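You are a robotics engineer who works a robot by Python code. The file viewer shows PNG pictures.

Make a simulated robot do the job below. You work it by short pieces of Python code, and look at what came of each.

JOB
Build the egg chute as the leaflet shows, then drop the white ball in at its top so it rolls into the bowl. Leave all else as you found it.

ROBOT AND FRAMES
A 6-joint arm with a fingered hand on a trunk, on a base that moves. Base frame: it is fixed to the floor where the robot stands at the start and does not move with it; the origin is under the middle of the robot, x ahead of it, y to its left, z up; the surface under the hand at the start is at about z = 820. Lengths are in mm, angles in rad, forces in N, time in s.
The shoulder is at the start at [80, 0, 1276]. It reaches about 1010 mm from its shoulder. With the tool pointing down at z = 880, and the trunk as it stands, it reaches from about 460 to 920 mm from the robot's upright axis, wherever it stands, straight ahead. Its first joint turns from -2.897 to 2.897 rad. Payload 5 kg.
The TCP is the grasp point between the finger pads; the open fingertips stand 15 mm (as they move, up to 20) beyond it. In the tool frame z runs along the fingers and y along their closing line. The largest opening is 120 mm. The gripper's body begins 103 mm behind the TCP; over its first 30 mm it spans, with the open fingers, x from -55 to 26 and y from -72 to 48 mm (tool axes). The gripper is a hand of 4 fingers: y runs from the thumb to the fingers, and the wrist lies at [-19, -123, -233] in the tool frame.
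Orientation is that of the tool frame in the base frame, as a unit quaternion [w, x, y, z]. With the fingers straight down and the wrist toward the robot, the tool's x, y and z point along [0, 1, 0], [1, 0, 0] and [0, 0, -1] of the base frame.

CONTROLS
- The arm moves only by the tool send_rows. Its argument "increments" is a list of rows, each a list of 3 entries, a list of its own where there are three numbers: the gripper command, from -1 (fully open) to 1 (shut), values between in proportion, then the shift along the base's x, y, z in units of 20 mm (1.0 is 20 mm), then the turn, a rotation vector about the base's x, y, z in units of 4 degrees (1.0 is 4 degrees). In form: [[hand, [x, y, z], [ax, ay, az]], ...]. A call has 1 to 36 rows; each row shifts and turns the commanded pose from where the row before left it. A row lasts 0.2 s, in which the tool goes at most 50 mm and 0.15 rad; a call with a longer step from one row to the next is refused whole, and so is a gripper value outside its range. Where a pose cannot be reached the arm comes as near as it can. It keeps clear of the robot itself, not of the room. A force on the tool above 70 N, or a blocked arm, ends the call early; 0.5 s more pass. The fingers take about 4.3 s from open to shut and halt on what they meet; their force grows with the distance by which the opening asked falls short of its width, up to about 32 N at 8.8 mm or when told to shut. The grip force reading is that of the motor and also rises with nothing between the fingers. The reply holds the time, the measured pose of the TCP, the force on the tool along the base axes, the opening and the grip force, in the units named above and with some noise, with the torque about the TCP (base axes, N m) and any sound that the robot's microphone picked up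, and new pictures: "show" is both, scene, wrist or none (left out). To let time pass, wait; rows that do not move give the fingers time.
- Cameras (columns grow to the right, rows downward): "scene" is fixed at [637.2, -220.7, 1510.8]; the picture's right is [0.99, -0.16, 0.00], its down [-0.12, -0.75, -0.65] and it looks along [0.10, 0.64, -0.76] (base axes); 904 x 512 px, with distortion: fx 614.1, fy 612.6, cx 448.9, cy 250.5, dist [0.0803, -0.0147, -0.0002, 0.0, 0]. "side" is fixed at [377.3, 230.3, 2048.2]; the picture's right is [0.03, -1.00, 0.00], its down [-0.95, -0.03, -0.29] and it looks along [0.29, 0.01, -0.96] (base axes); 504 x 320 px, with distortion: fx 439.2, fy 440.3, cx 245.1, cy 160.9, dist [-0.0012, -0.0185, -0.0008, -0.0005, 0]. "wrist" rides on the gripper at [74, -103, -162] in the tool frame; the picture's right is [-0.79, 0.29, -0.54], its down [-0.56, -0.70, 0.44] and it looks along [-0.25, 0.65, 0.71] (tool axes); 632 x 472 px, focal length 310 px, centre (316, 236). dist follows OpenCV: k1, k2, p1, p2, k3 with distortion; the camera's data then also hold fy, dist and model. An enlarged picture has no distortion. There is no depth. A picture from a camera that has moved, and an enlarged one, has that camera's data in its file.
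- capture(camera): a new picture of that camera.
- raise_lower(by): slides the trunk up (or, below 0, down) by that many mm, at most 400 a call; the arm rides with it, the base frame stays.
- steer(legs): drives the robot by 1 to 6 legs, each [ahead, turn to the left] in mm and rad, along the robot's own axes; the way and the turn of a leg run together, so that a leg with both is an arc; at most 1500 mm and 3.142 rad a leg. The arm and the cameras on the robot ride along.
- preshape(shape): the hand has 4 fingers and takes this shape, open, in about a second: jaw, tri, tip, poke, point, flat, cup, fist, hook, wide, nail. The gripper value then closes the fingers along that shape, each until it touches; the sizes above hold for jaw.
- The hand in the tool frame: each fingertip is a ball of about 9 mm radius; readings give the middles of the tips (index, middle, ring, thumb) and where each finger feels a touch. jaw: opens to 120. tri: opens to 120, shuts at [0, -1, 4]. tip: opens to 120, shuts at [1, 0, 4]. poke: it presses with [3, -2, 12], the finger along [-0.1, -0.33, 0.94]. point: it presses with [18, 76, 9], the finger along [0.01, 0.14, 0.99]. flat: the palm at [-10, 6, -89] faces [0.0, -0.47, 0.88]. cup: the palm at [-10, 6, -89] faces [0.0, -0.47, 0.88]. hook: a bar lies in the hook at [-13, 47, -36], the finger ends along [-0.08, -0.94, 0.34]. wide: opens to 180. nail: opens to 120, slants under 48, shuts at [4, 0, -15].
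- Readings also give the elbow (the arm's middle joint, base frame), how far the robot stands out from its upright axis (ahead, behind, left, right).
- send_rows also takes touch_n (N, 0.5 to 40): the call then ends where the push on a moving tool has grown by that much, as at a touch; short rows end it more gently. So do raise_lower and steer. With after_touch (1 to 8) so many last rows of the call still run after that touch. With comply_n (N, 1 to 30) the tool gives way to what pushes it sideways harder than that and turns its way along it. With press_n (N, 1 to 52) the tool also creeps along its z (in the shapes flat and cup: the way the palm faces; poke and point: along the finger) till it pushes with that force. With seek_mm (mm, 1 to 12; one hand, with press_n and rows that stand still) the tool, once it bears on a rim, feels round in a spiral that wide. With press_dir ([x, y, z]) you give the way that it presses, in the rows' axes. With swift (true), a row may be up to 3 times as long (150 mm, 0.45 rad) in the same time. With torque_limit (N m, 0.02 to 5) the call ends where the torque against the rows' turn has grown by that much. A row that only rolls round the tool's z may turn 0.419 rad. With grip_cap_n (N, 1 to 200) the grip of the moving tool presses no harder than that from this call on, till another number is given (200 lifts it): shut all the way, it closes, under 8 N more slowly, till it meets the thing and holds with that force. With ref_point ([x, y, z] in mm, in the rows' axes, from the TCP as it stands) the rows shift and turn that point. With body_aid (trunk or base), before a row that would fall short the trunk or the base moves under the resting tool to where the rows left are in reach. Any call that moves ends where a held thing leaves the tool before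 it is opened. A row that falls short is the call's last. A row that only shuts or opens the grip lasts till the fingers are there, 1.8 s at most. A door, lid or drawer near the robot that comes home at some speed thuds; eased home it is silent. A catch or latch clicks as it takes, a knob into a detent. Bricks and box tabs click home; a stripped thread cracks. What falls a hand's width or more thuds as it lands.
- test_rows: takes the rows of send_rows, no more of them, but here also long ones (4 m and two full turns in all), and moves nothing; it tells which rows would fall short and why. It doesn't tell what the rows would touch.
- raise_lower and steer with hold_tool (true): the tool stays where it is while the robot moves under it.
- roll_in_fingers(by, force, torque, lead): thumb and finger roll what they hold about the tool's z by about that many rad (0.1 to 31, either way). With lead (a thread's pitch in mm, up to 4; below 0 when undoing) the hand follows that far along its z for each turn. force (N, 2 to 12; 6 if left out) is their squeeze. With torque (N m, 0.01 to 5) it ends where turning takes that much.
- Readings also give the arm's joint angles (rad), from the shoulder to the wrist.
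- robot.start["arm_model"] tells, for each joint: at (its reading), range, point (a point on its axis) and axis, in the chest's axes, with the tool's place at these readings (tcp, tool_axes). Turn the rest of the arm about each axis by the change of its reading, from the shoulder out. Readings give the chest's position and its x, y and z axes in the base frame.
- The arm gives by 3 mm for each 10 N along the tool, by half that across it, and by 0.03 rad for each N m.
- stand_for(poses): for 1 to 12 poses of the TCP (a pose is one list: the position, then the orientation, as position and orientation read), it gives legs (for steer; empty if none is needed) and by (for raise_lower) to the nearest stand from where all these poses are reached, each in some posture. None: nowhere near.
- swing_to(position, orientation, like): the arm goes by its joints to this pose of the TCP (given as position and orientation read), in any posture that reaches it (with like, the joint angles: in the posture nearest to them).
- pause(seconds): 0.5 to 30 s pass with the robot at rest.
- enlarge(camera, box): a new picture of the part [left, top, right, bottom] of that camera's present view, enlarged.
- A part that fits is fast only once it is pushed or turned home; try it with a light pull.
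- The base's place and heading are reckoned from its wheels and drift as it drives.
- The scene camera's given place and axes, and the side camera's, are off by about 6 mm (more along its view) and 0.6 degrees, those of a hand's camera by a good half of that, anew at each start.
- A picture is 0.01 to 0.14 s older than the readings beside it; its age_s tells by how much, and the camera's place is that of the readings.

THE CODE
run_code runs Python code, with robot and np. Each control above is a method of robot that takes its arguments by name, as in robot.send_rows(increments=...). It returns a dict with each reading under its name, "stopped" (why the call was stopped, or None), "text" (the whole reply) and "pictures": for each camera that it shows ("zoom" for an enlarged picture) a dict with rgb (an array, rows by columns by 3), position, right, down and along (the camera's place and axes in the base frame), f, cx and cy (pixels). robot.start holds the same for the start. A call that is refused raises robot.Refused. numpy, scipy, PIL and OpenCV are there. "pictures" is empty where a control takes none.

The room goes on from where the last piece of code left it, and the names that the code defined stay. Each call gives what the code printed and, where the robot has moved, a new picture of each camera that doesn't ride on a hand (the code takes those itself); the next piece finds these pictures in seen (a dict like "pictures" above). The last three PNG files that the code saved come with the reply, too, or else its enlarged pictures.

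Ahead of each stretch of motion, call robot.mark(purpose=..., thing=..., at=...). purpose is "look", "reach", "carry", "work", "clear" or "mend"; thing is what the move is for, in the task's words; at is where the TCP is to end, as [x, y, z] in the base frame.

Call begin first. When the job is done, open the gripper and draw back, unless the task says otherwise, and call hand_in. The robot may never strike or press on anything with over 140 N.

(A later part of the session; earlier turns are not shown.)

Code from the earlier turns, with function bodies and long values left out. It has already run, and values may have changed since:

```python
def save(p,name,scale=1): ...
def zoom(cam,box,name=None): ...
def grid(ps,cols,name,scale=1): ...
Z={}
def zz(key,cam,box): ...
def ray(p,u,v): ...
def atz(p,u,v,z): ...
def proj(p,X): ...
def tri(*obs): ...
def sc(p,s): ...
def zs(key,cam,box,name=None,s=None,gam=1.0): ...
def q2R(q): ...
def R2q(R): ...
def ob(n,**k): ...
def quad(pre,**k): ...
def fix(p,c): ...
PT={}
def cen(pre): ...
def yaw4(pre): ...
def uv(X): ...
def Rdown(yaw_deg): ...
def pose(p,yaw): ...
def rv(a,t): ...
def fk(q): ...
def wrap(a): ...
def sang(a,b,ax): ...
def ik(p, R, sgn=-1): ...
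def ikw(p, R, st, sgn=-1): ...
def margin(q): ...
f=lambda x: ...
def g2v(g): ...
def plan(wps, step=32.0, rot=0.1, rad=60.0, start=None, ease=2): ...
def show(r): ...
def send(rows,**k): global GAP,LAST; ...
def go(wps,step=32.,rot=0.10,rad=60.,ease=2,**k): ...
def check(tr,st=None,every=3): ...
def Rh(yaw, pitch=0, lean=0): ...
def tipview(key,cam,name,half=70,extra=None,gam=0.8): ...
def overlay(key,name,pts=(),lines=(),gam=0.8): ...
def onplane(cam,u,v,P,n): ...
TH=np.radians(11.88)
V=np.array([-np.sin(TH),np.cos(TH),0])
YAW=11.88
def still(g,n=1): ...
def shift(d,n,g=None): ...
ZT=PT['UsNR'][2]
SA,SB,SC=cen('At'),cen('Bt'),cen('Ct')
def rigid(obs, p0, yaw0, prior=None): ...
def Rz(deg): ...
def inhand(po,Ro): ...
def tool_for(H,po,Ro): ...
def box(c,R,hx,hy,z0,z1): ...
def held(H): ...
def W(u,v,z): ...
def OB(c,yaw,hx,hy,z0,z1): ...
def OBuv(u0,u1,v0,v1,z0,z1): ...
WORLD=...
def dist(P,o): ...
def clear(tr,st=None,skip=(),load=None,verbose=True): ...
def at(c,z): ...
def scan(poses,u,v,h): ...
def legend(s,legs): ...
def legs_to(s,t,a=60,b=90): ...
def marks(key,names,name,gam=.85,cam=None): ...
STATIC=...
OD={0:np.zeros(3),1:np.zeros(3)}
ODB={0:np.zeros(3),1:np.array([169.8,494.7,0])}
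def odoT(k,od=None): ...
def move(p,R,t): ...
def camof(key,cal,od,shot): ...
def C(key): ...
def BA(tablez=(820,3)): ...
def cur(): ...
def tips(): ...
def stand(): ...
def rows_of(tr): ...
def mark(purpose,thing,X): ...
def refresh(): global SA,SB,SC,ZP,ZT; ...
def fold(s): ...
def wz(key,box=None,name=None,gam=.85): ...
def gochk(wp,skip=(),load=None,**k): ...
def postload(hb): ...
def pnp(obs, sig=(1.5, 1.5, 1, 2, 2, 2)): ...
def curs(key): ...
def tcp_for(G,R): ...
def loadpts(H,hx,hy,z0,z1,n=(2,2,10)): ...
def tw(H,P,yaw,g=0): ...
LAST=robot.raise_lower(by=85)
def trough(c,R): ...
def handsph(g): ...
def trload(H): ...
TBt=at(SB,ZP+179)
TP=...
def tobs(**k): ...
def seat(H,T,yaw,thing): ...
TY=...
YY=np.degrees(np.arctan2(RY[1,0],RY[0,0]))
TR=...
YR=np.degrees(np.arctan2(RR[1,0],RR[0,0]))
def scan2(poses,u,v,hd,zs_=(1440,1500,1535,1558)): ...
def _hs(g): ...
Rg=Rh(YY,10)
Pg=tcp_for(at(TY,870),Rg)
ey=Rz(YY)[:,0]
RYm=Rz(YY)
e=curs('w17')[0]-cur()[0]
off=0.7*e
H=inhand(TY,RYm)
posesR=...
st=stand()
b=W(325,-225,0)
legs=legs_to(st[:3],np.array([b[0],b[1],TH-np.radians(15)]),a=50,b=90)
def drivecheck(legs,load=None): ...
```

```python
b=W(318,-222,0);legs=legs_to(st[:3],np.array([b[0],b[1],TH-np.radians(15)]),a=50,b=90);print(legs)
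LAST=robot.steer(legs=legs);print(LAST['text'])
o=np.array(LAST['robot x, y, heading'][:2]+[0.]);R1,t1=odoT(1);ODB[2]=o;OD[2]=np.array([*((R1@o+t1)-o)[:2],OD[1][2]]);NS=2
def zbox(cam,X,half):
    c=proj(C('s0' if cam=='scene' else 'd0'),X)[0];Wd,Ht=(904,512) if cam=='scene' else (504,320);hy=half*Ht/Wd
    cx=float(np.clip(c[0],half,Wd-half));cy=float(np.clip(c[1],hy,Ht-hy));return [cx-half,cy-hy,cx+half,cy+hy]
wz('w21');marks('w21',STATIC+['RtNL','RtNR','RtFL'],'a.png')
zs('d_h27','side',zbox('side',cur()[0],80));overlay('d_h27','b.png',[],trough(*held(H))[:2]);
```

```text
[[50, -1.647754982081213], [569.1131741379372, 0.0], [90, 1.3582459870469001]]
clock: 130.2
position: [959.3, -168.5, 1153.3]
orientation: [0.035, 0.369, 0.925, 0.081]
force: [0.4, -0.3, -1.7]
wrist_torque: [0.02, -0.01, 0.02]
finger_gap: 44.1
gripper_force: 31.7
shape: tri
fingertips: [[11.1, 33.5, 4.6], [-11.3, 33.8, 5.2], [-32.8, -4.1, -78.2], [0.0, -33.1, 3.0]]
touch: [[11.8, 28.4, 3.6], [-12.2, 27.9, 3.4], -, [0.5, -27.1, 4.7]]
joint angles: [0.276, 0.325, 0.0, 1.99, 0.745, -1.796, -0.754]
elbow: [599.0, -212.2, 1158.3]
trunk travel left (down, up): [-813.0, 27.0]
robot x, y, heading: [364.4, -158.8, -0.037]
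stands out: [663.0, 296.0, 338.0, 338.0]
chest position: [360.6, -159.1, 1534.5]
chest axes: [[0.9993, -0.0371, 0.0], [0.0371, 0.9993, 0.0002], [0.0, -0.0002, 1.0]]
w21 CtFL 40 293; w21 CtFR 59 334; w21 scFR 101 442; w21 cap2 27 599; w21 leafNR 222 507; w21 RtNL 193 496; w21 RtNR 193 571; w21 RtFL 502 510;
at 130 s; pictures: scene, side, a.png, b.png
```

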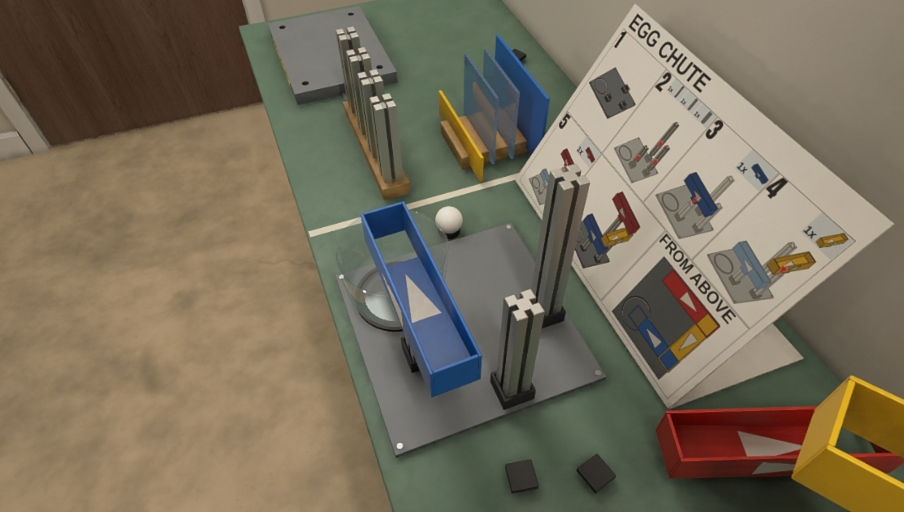

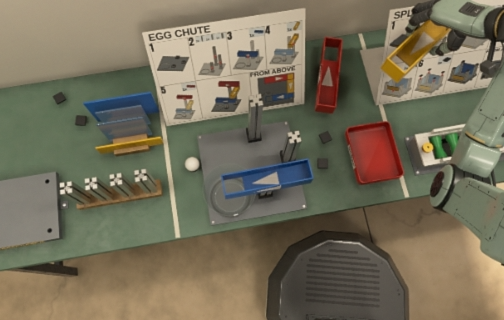

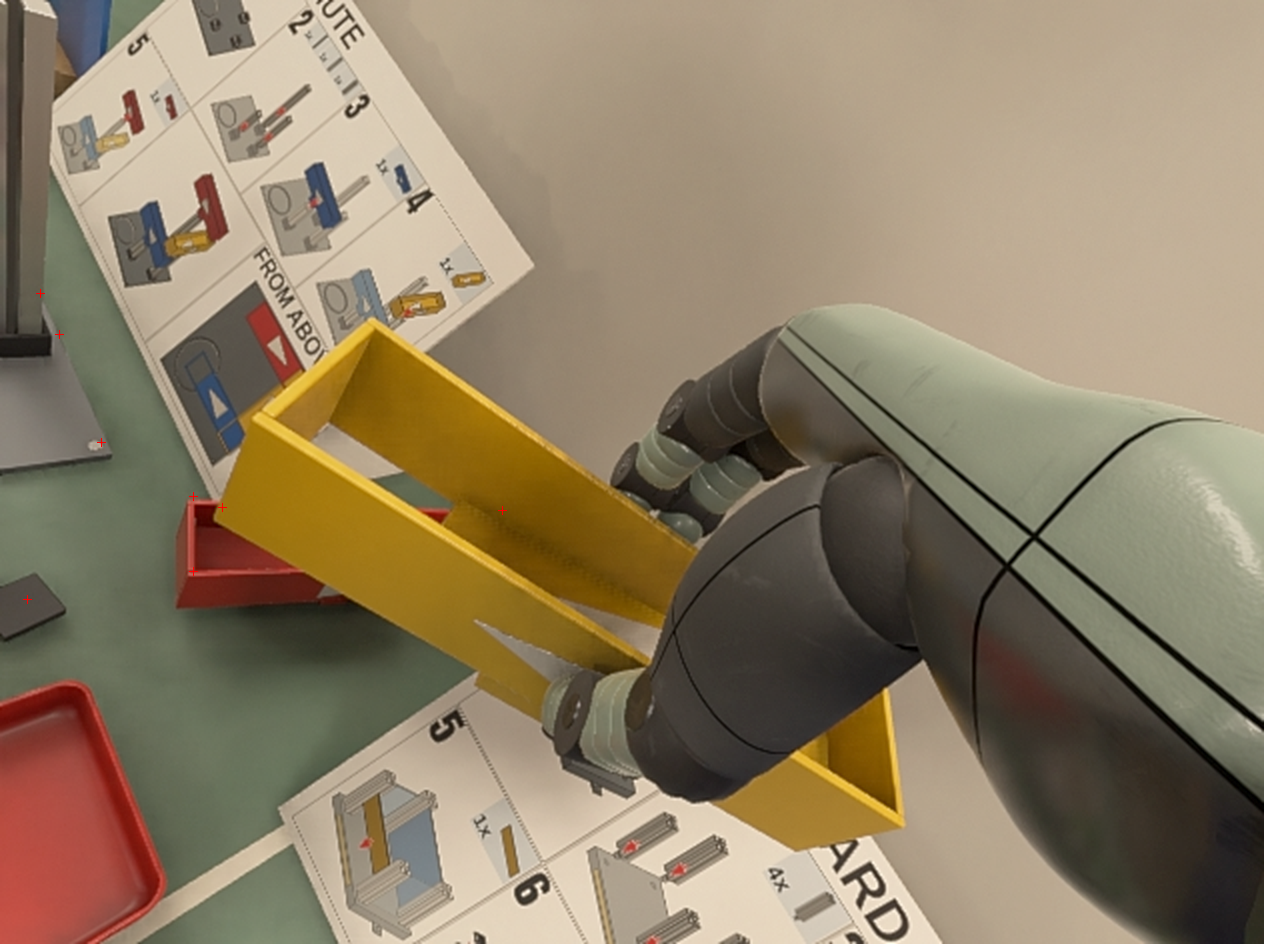

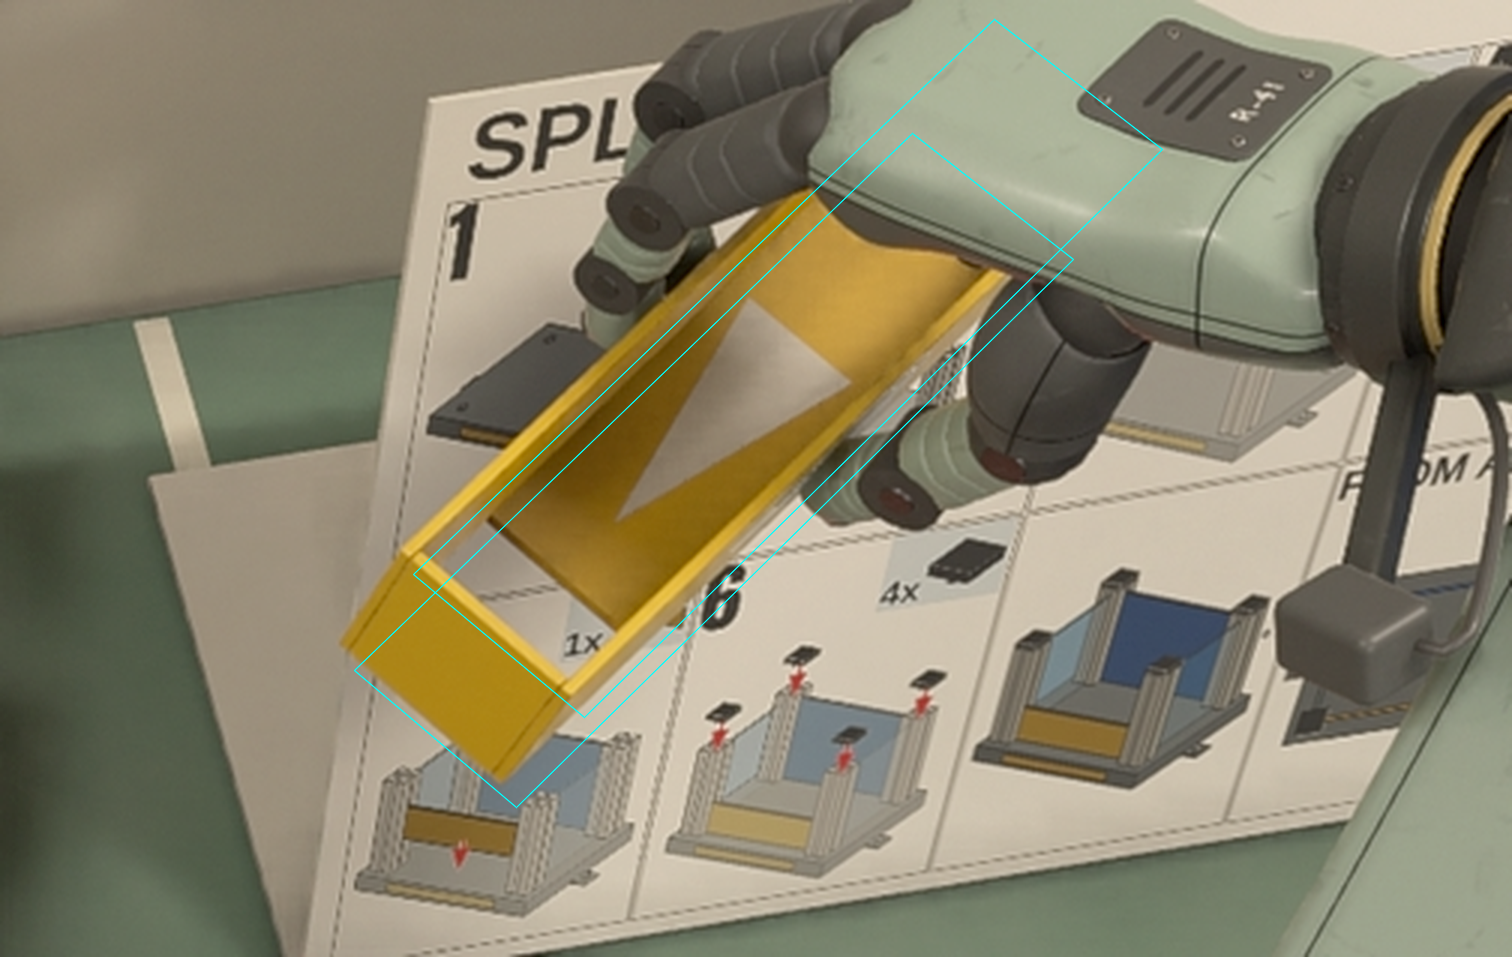

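```python
wz('w21_a',[0,110,280,330],'a.png')
zs('s_h27','scene',[740,190,904,512],'b.png')
zs('d_lf','side',[270,0,340,45],'c.png')
print(Z['w21']['position'],Z['w21_a']['position'])
```

```text
[ 815.6 -210.8 1295.6] [ 815.6 -210.8 1295.6]
at 130 s; pictures: a.png, b.png, c.png
```

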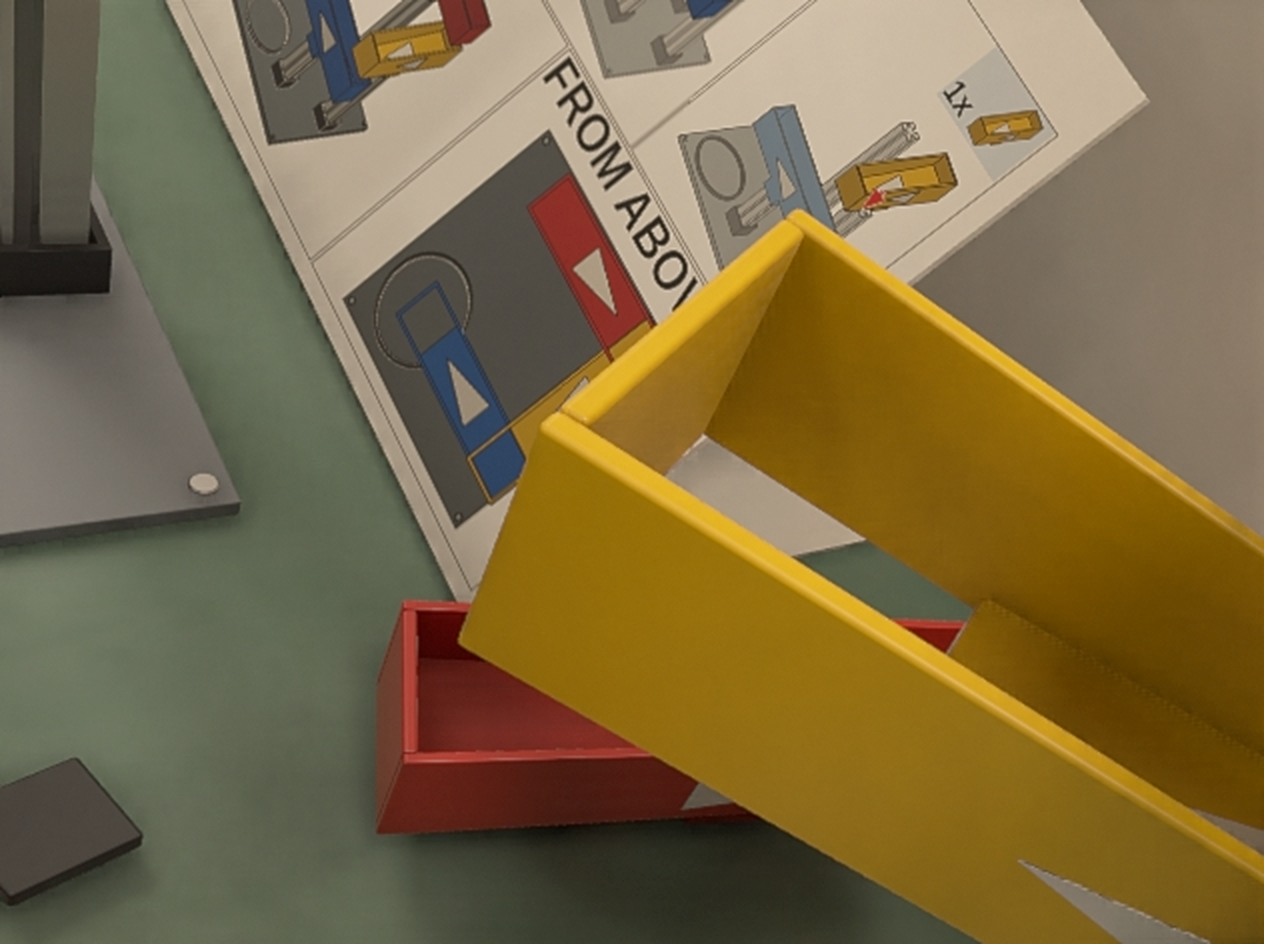

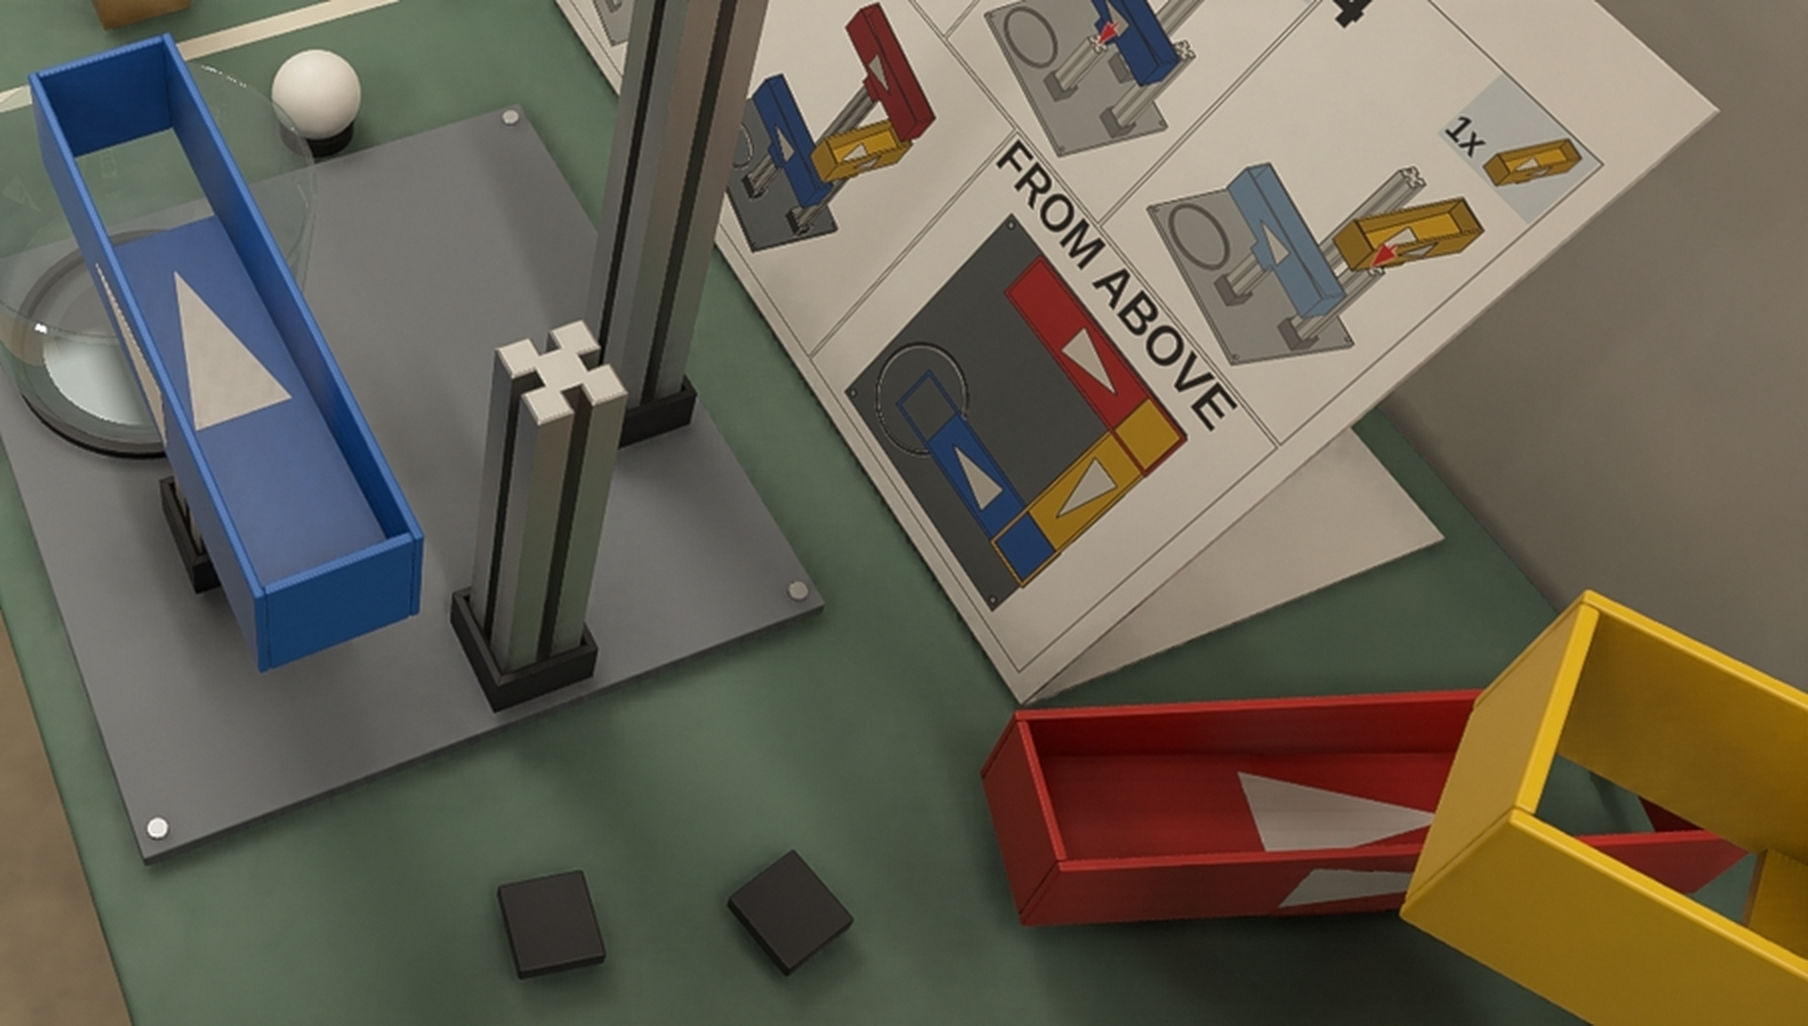

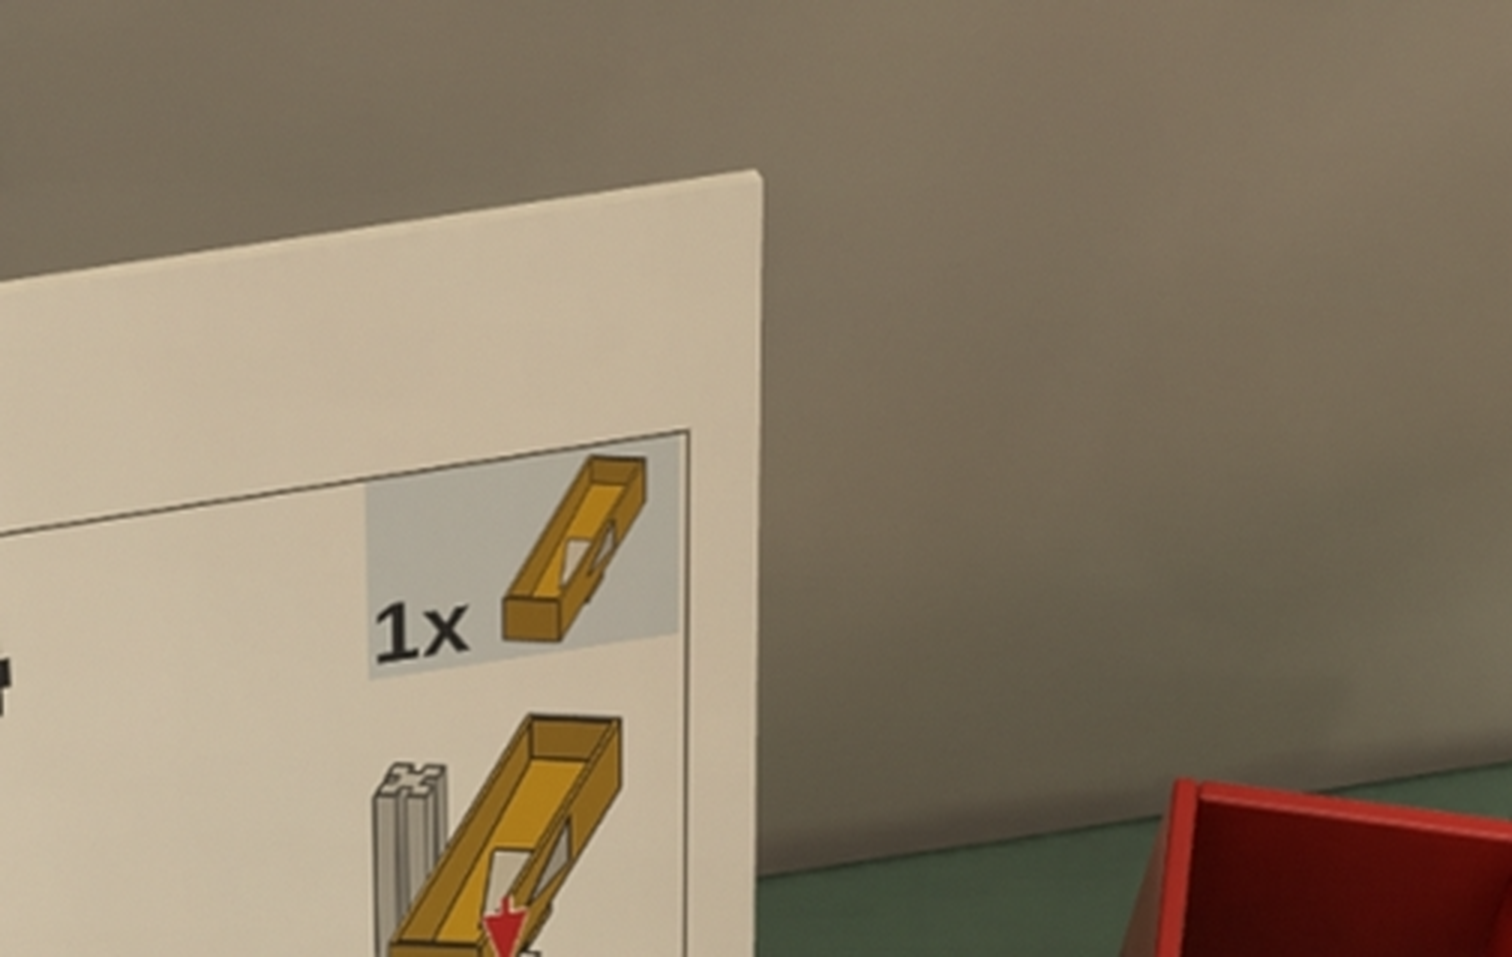

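```python
X,e=tri((C('s_h27'),1603,164),(C('d_lf'),689,431));print(X,e);PT['lfr']=X
pnp([('w21_a','lfr',(1057,134)),('w21_a','scFR',(203,483)),('w21_a','CtFR',(112,249)),('w21_a','RtNL',(403,601)),('w21_a','RtNR',(403,762)),('w21_a','RbNR',(376,833))],sig=(20,20,1,2,2,30))
fold('w21')
p0,R0=held(H)
po,Ro=rigid(tobs(s_h27=dict(tFL=(1586,590),tNL=(1511,822),bNL=(1399,914)),d_h27=dict(tFL=(402,550),tNL=(570,699),bFL=(340,643),bNL=(501,783)),w21_a=dict(tFL=(796,209),tNL=(541,426),bNL=(458,643)),w21=dict(tNR=(905,826),bNR=(797,849))),p0,np.degrees(np.arctan2(R0[1,0],R0[0,0])))
H=inhand(po,Ro);print(H)
for i in range(8): WORLD['leaf1%d'%i]=OBuv(928+i*19,1085,-800,-365,820,820+(i+1)*33.3)
print('leaflet 2 corner',uv(atz(C('d_red'),1223,787,ZT)),uv(np.array(stand()[:3])))
WORLD['tray']=OBuv(625,815,-385,-225,820,850)
if np.linalg.norm(po-p0)<5:
    gochk([tw(H,W(800,-190,1085),YAW+72),tw(H,TBt+[0,0,48],YAW+90),tw(H,TBt+[0,0,13],YAW+90)],load=trload(H),rad=40,step=30)
    zs('s_h28','scene',zbox('scene',held(H)[0]+[0,0,40],190));overlay('s_h28','a.png',lines=trough(*held(H))[:2],gam=.8)
    wz('w22');overlay('w22','b.png',[PT[n] for n in('ball','scNL','scFL','scNR','scFR','BtNR','BbNR','BtFR','AtNR','cap1','cap2')],trough(*held(H))[:2],gam=.8)
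    zs('d_h28','side',zbox('side',held(H)[0]+[0,0,50],100));overlay('d_h28','c.png',lines=trough(*held(H))[:2],gam=.8)
    print(held(H)[0]-TBt)
```

```text
[1064.82   99.51 1059.45] [0.06, 0.06]
shot w21 [ 1.89  2.62  0.51  0.13 -0.2  -3.85] res [ 0.4 -0.2  0.3 -0.6 -0.4  0.9  0.3 -1.5 -0.2 -0.1 -0.2  1.4]
OD [ -4.67  -0.05 -10.74]
res px [-0.8  3.6 -3.1  2.4 -0.1  5.   0.3 -0.2  0.5 -3.9 -0.5  0.5 -1.3  0.2  0.4 -0.9 -0.4 -2.2  2.3 -2.8 -0.3 -0.9 -1.   0.8]
pos [ 958.16 -173.31 1101.65] d [3.79 2.35 1.83] rot mrad [ 18.09 -18.82   1.67] sd [0.25 0.27 0.3  3.56 3.63 2.06]
(array([-1.24, -5.42, 51.51]), array([[ 0.  ,  1.  , -0.  ],
       [ 0.99, -0.  ,  0.15],
       [ 0.15, -0.  , -0.99]]))
leaflet 2 corner [ 887.07 -346.28  820.32] [ 315.55 -228.97   -0.05]
joint margin -0.03 at 8 of 15 max dq [0.07 0.02 0.04 0.03 0.04 0.04] [((13, 15), ('load', 'p2')), ((43, 14), ('load', 'p3'))]
NOT MOVED would fall short: row 8 (row 8: joint 5 at its end (1 is at the shoulder); short by 19.0 mm and 0.07 rad; another posture of the arm reaches the last pose; with body_aid the robot looks for a place from which the rows are in reach)
w22 [727.71 388.46 843.93] -> -206 110
w22 [565.73 320.84 829.32] -> -784 88
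w22 [815.03 373.08 829.37] -> -21 183
w22 [618.98  66.74 829.49] -> -750 546
w22 [868.34 119.02 829.23] -> 95 444
w22 [744.47  90.29 848.86] -> -207 464
w22 [744.52  90.   827.89] -> -200 486
w22 [783.3   98.49 848.82] -> -93 452
w22 [643.34 156.54 848.74] -> -571 344
w22 [746.59  11.65 832.27] -> -208 614
w22 [827.2    2.23 832.46] -> 21 603
[ 198.37 -287.19   94.79]
at 130 s; pictures: scene, side, a.png, b.png, c.png
```

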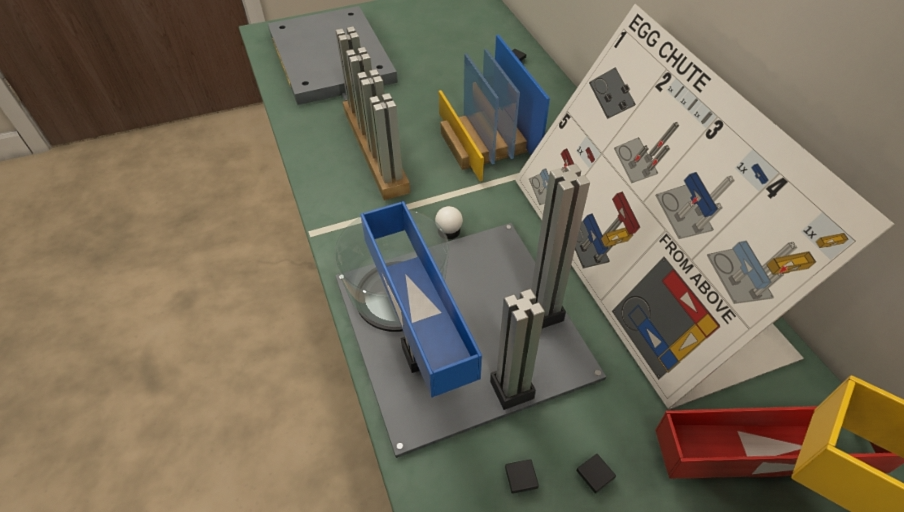

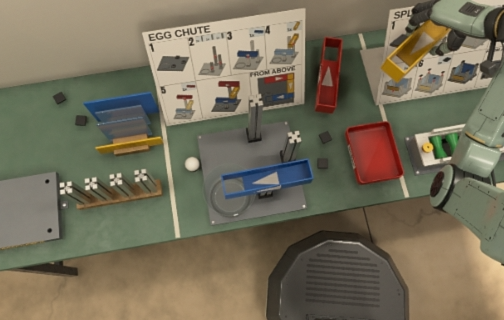

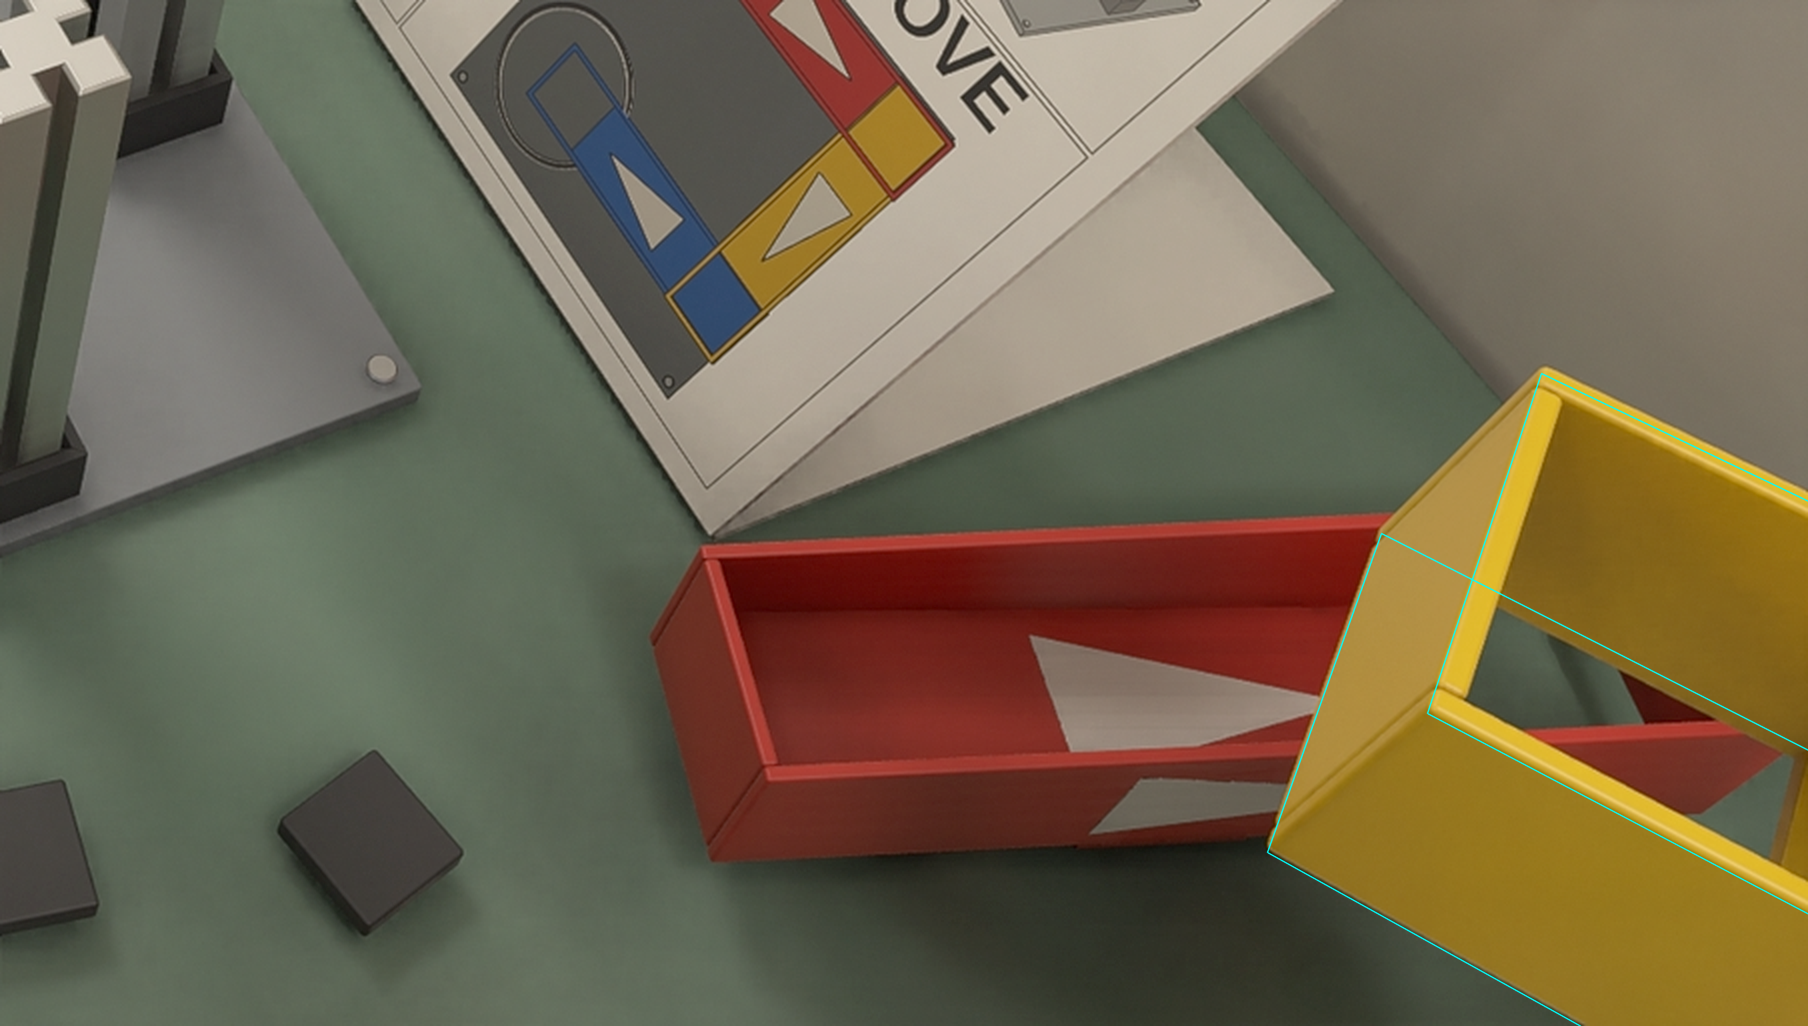

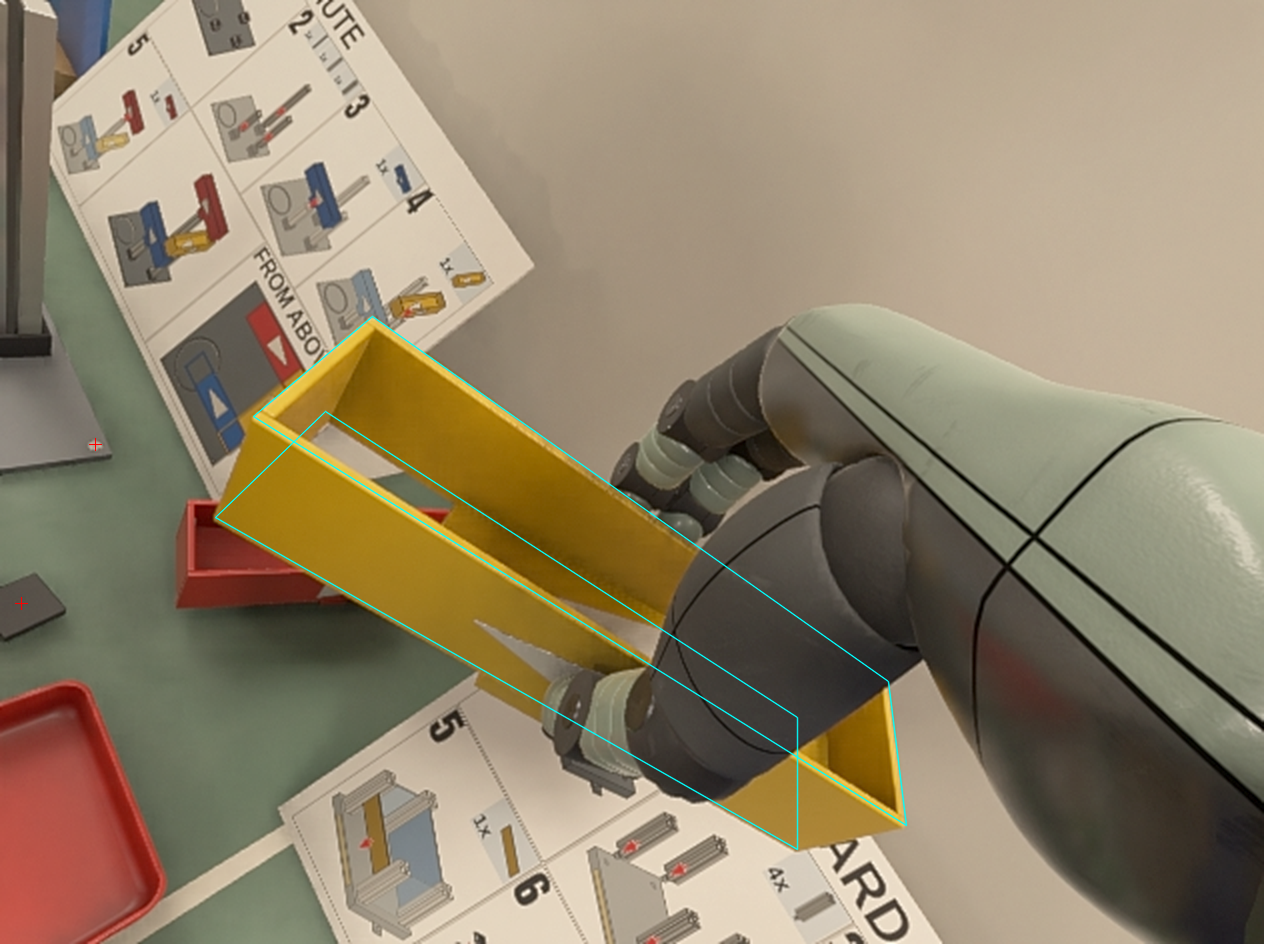

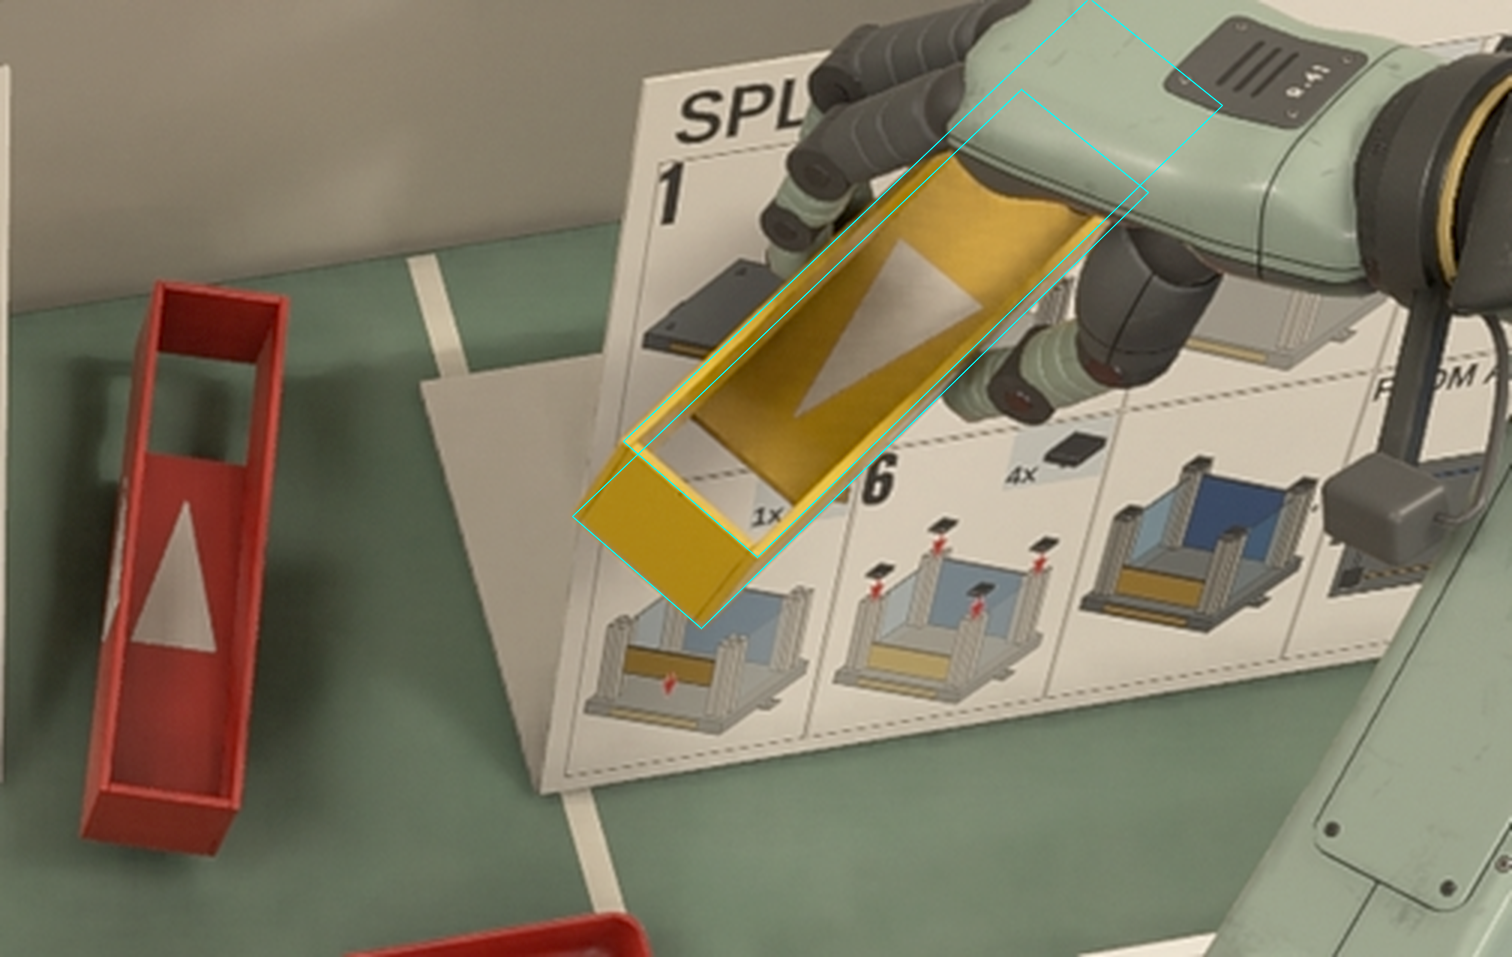

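```python
c0=atz(C('d_h28'),540,794,ZT);top=onplane(C('d_h28'),644,79,c0,V);print(uv(c0),uv(top),uv(atz(C('d_h28'),1350,660,ZT)))
for i in range(8): WORLD.pop('leaf1%d'%i);WORLD.pop('leaf%d'%i)
def sheet(u0,u1,z1,v0,v1):
    a,b=W(u0,(v0+v1)/2,820),W(u1,(v0+v1)/2,z1);e=(b-a)/np.linalg.norm(b-a)
    return ((a+b)/2,np.stack([e,V,np.cross(e,V)],1),np.array([np.linalg.norm(b-a)/2,(v1-v0)/2,2]))
t1=tri((C('s_h27'),1715,108),(C('d_lf'),761,176))[0];print(uv(t1),uv(PT['leafNR']))
WORLD['leafA']=sheet(uv(PT['leafNR'])[0]-2,uv(t1)[0],t1[2],-131,294);WORLD['leafB']=sheet(uv(c0)[0],uv(top)[0],top[2],-790,uv(c0)[1])
r_=gochk([tw(H,W(830,-200,1055),YAW+62),tw(H,TBt+[0,0,38],YAW+88),tw(H,TBt+[0,0,13],YAW+90)],load=trload(H),rad=40,step=30)
if r_:
    zs('s_h28','scene',zbox('scene',held(H)[0]+[0,0,40],190));overlay('s_h28','a.png',lines=trough(*held(H))[:2],gam=.8)
    wz('w22');overlay('w22','b.png',[PT[n] for n in('ball','scNL','scFL','scNR','scFR','BtNR','BbNR','BtFR','AtNR','cap1','cap2')],trough(*held(H))[:2],gam=.8)
    zs('d_h28','side',zbox('side',held(H)[0]+[0,0,50],100));overlay('d_h28','c.png',lines=trough(*held(H))[:2],gam=.8)
    print(held(H)[0]-TBt)
```

```text
[ 886.89 -346.79  820.32] [1040.   -346.79 1080.76] [ 887.33 -692.45  820.32]
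[1078.11 -130.5  1086.35] [ 928.23 -131.09  824.98]
joint margin 0.09 at 13 of 15 max dq [0.07 0.03 0.03 0.02 0.03 0.03] [((13, 15), ('load', 'p2')), ((43, 15), ('load', 'p3'))]
t 133.6 pos [761.8, 114.2, 1069.4] yaw 102.21 z [-0.032, 0.151, -0.988] F [-0.7, 1.2, -1.8] T [-0.01, 0.03, -0.02] gap 44.1 gf 31.7 stop None
    touch: [[11.1, 27.7, 4.3], [-11.8, 28.0, 3.7], -, [-0.2, -26.8, 3.8]]
    joints allow a turn about the tool's z of: [2.269, -0.175]
w22 [727.71 388.46 843.93] -> 562 479
w22 [565.73 320.84 829.32] -> 364 394
w22 [815.03 373.08 829.37] -> 618 562
w22 [618.98  66.74 829.49] -> 78 682
w22 [868.34 119.02 829.23] -> 521 889
w22 [744.47  90.29 848.86] -> 330 793
w22 [744.52  90.   827.89] -> 318 803
w22 [783.3   98.49 848.82] -> 399 825
w22 [643.34 156.54 848.74] -> 279 579
w22 [746.59  11.65 832.27] -> 186 973
w22 [827.2    2.23 832.46] -> 316 1111
[ 0.97 -1.21 10.81]
at 134 s; pictures: scene, side, a.png, b.png, c.png
```

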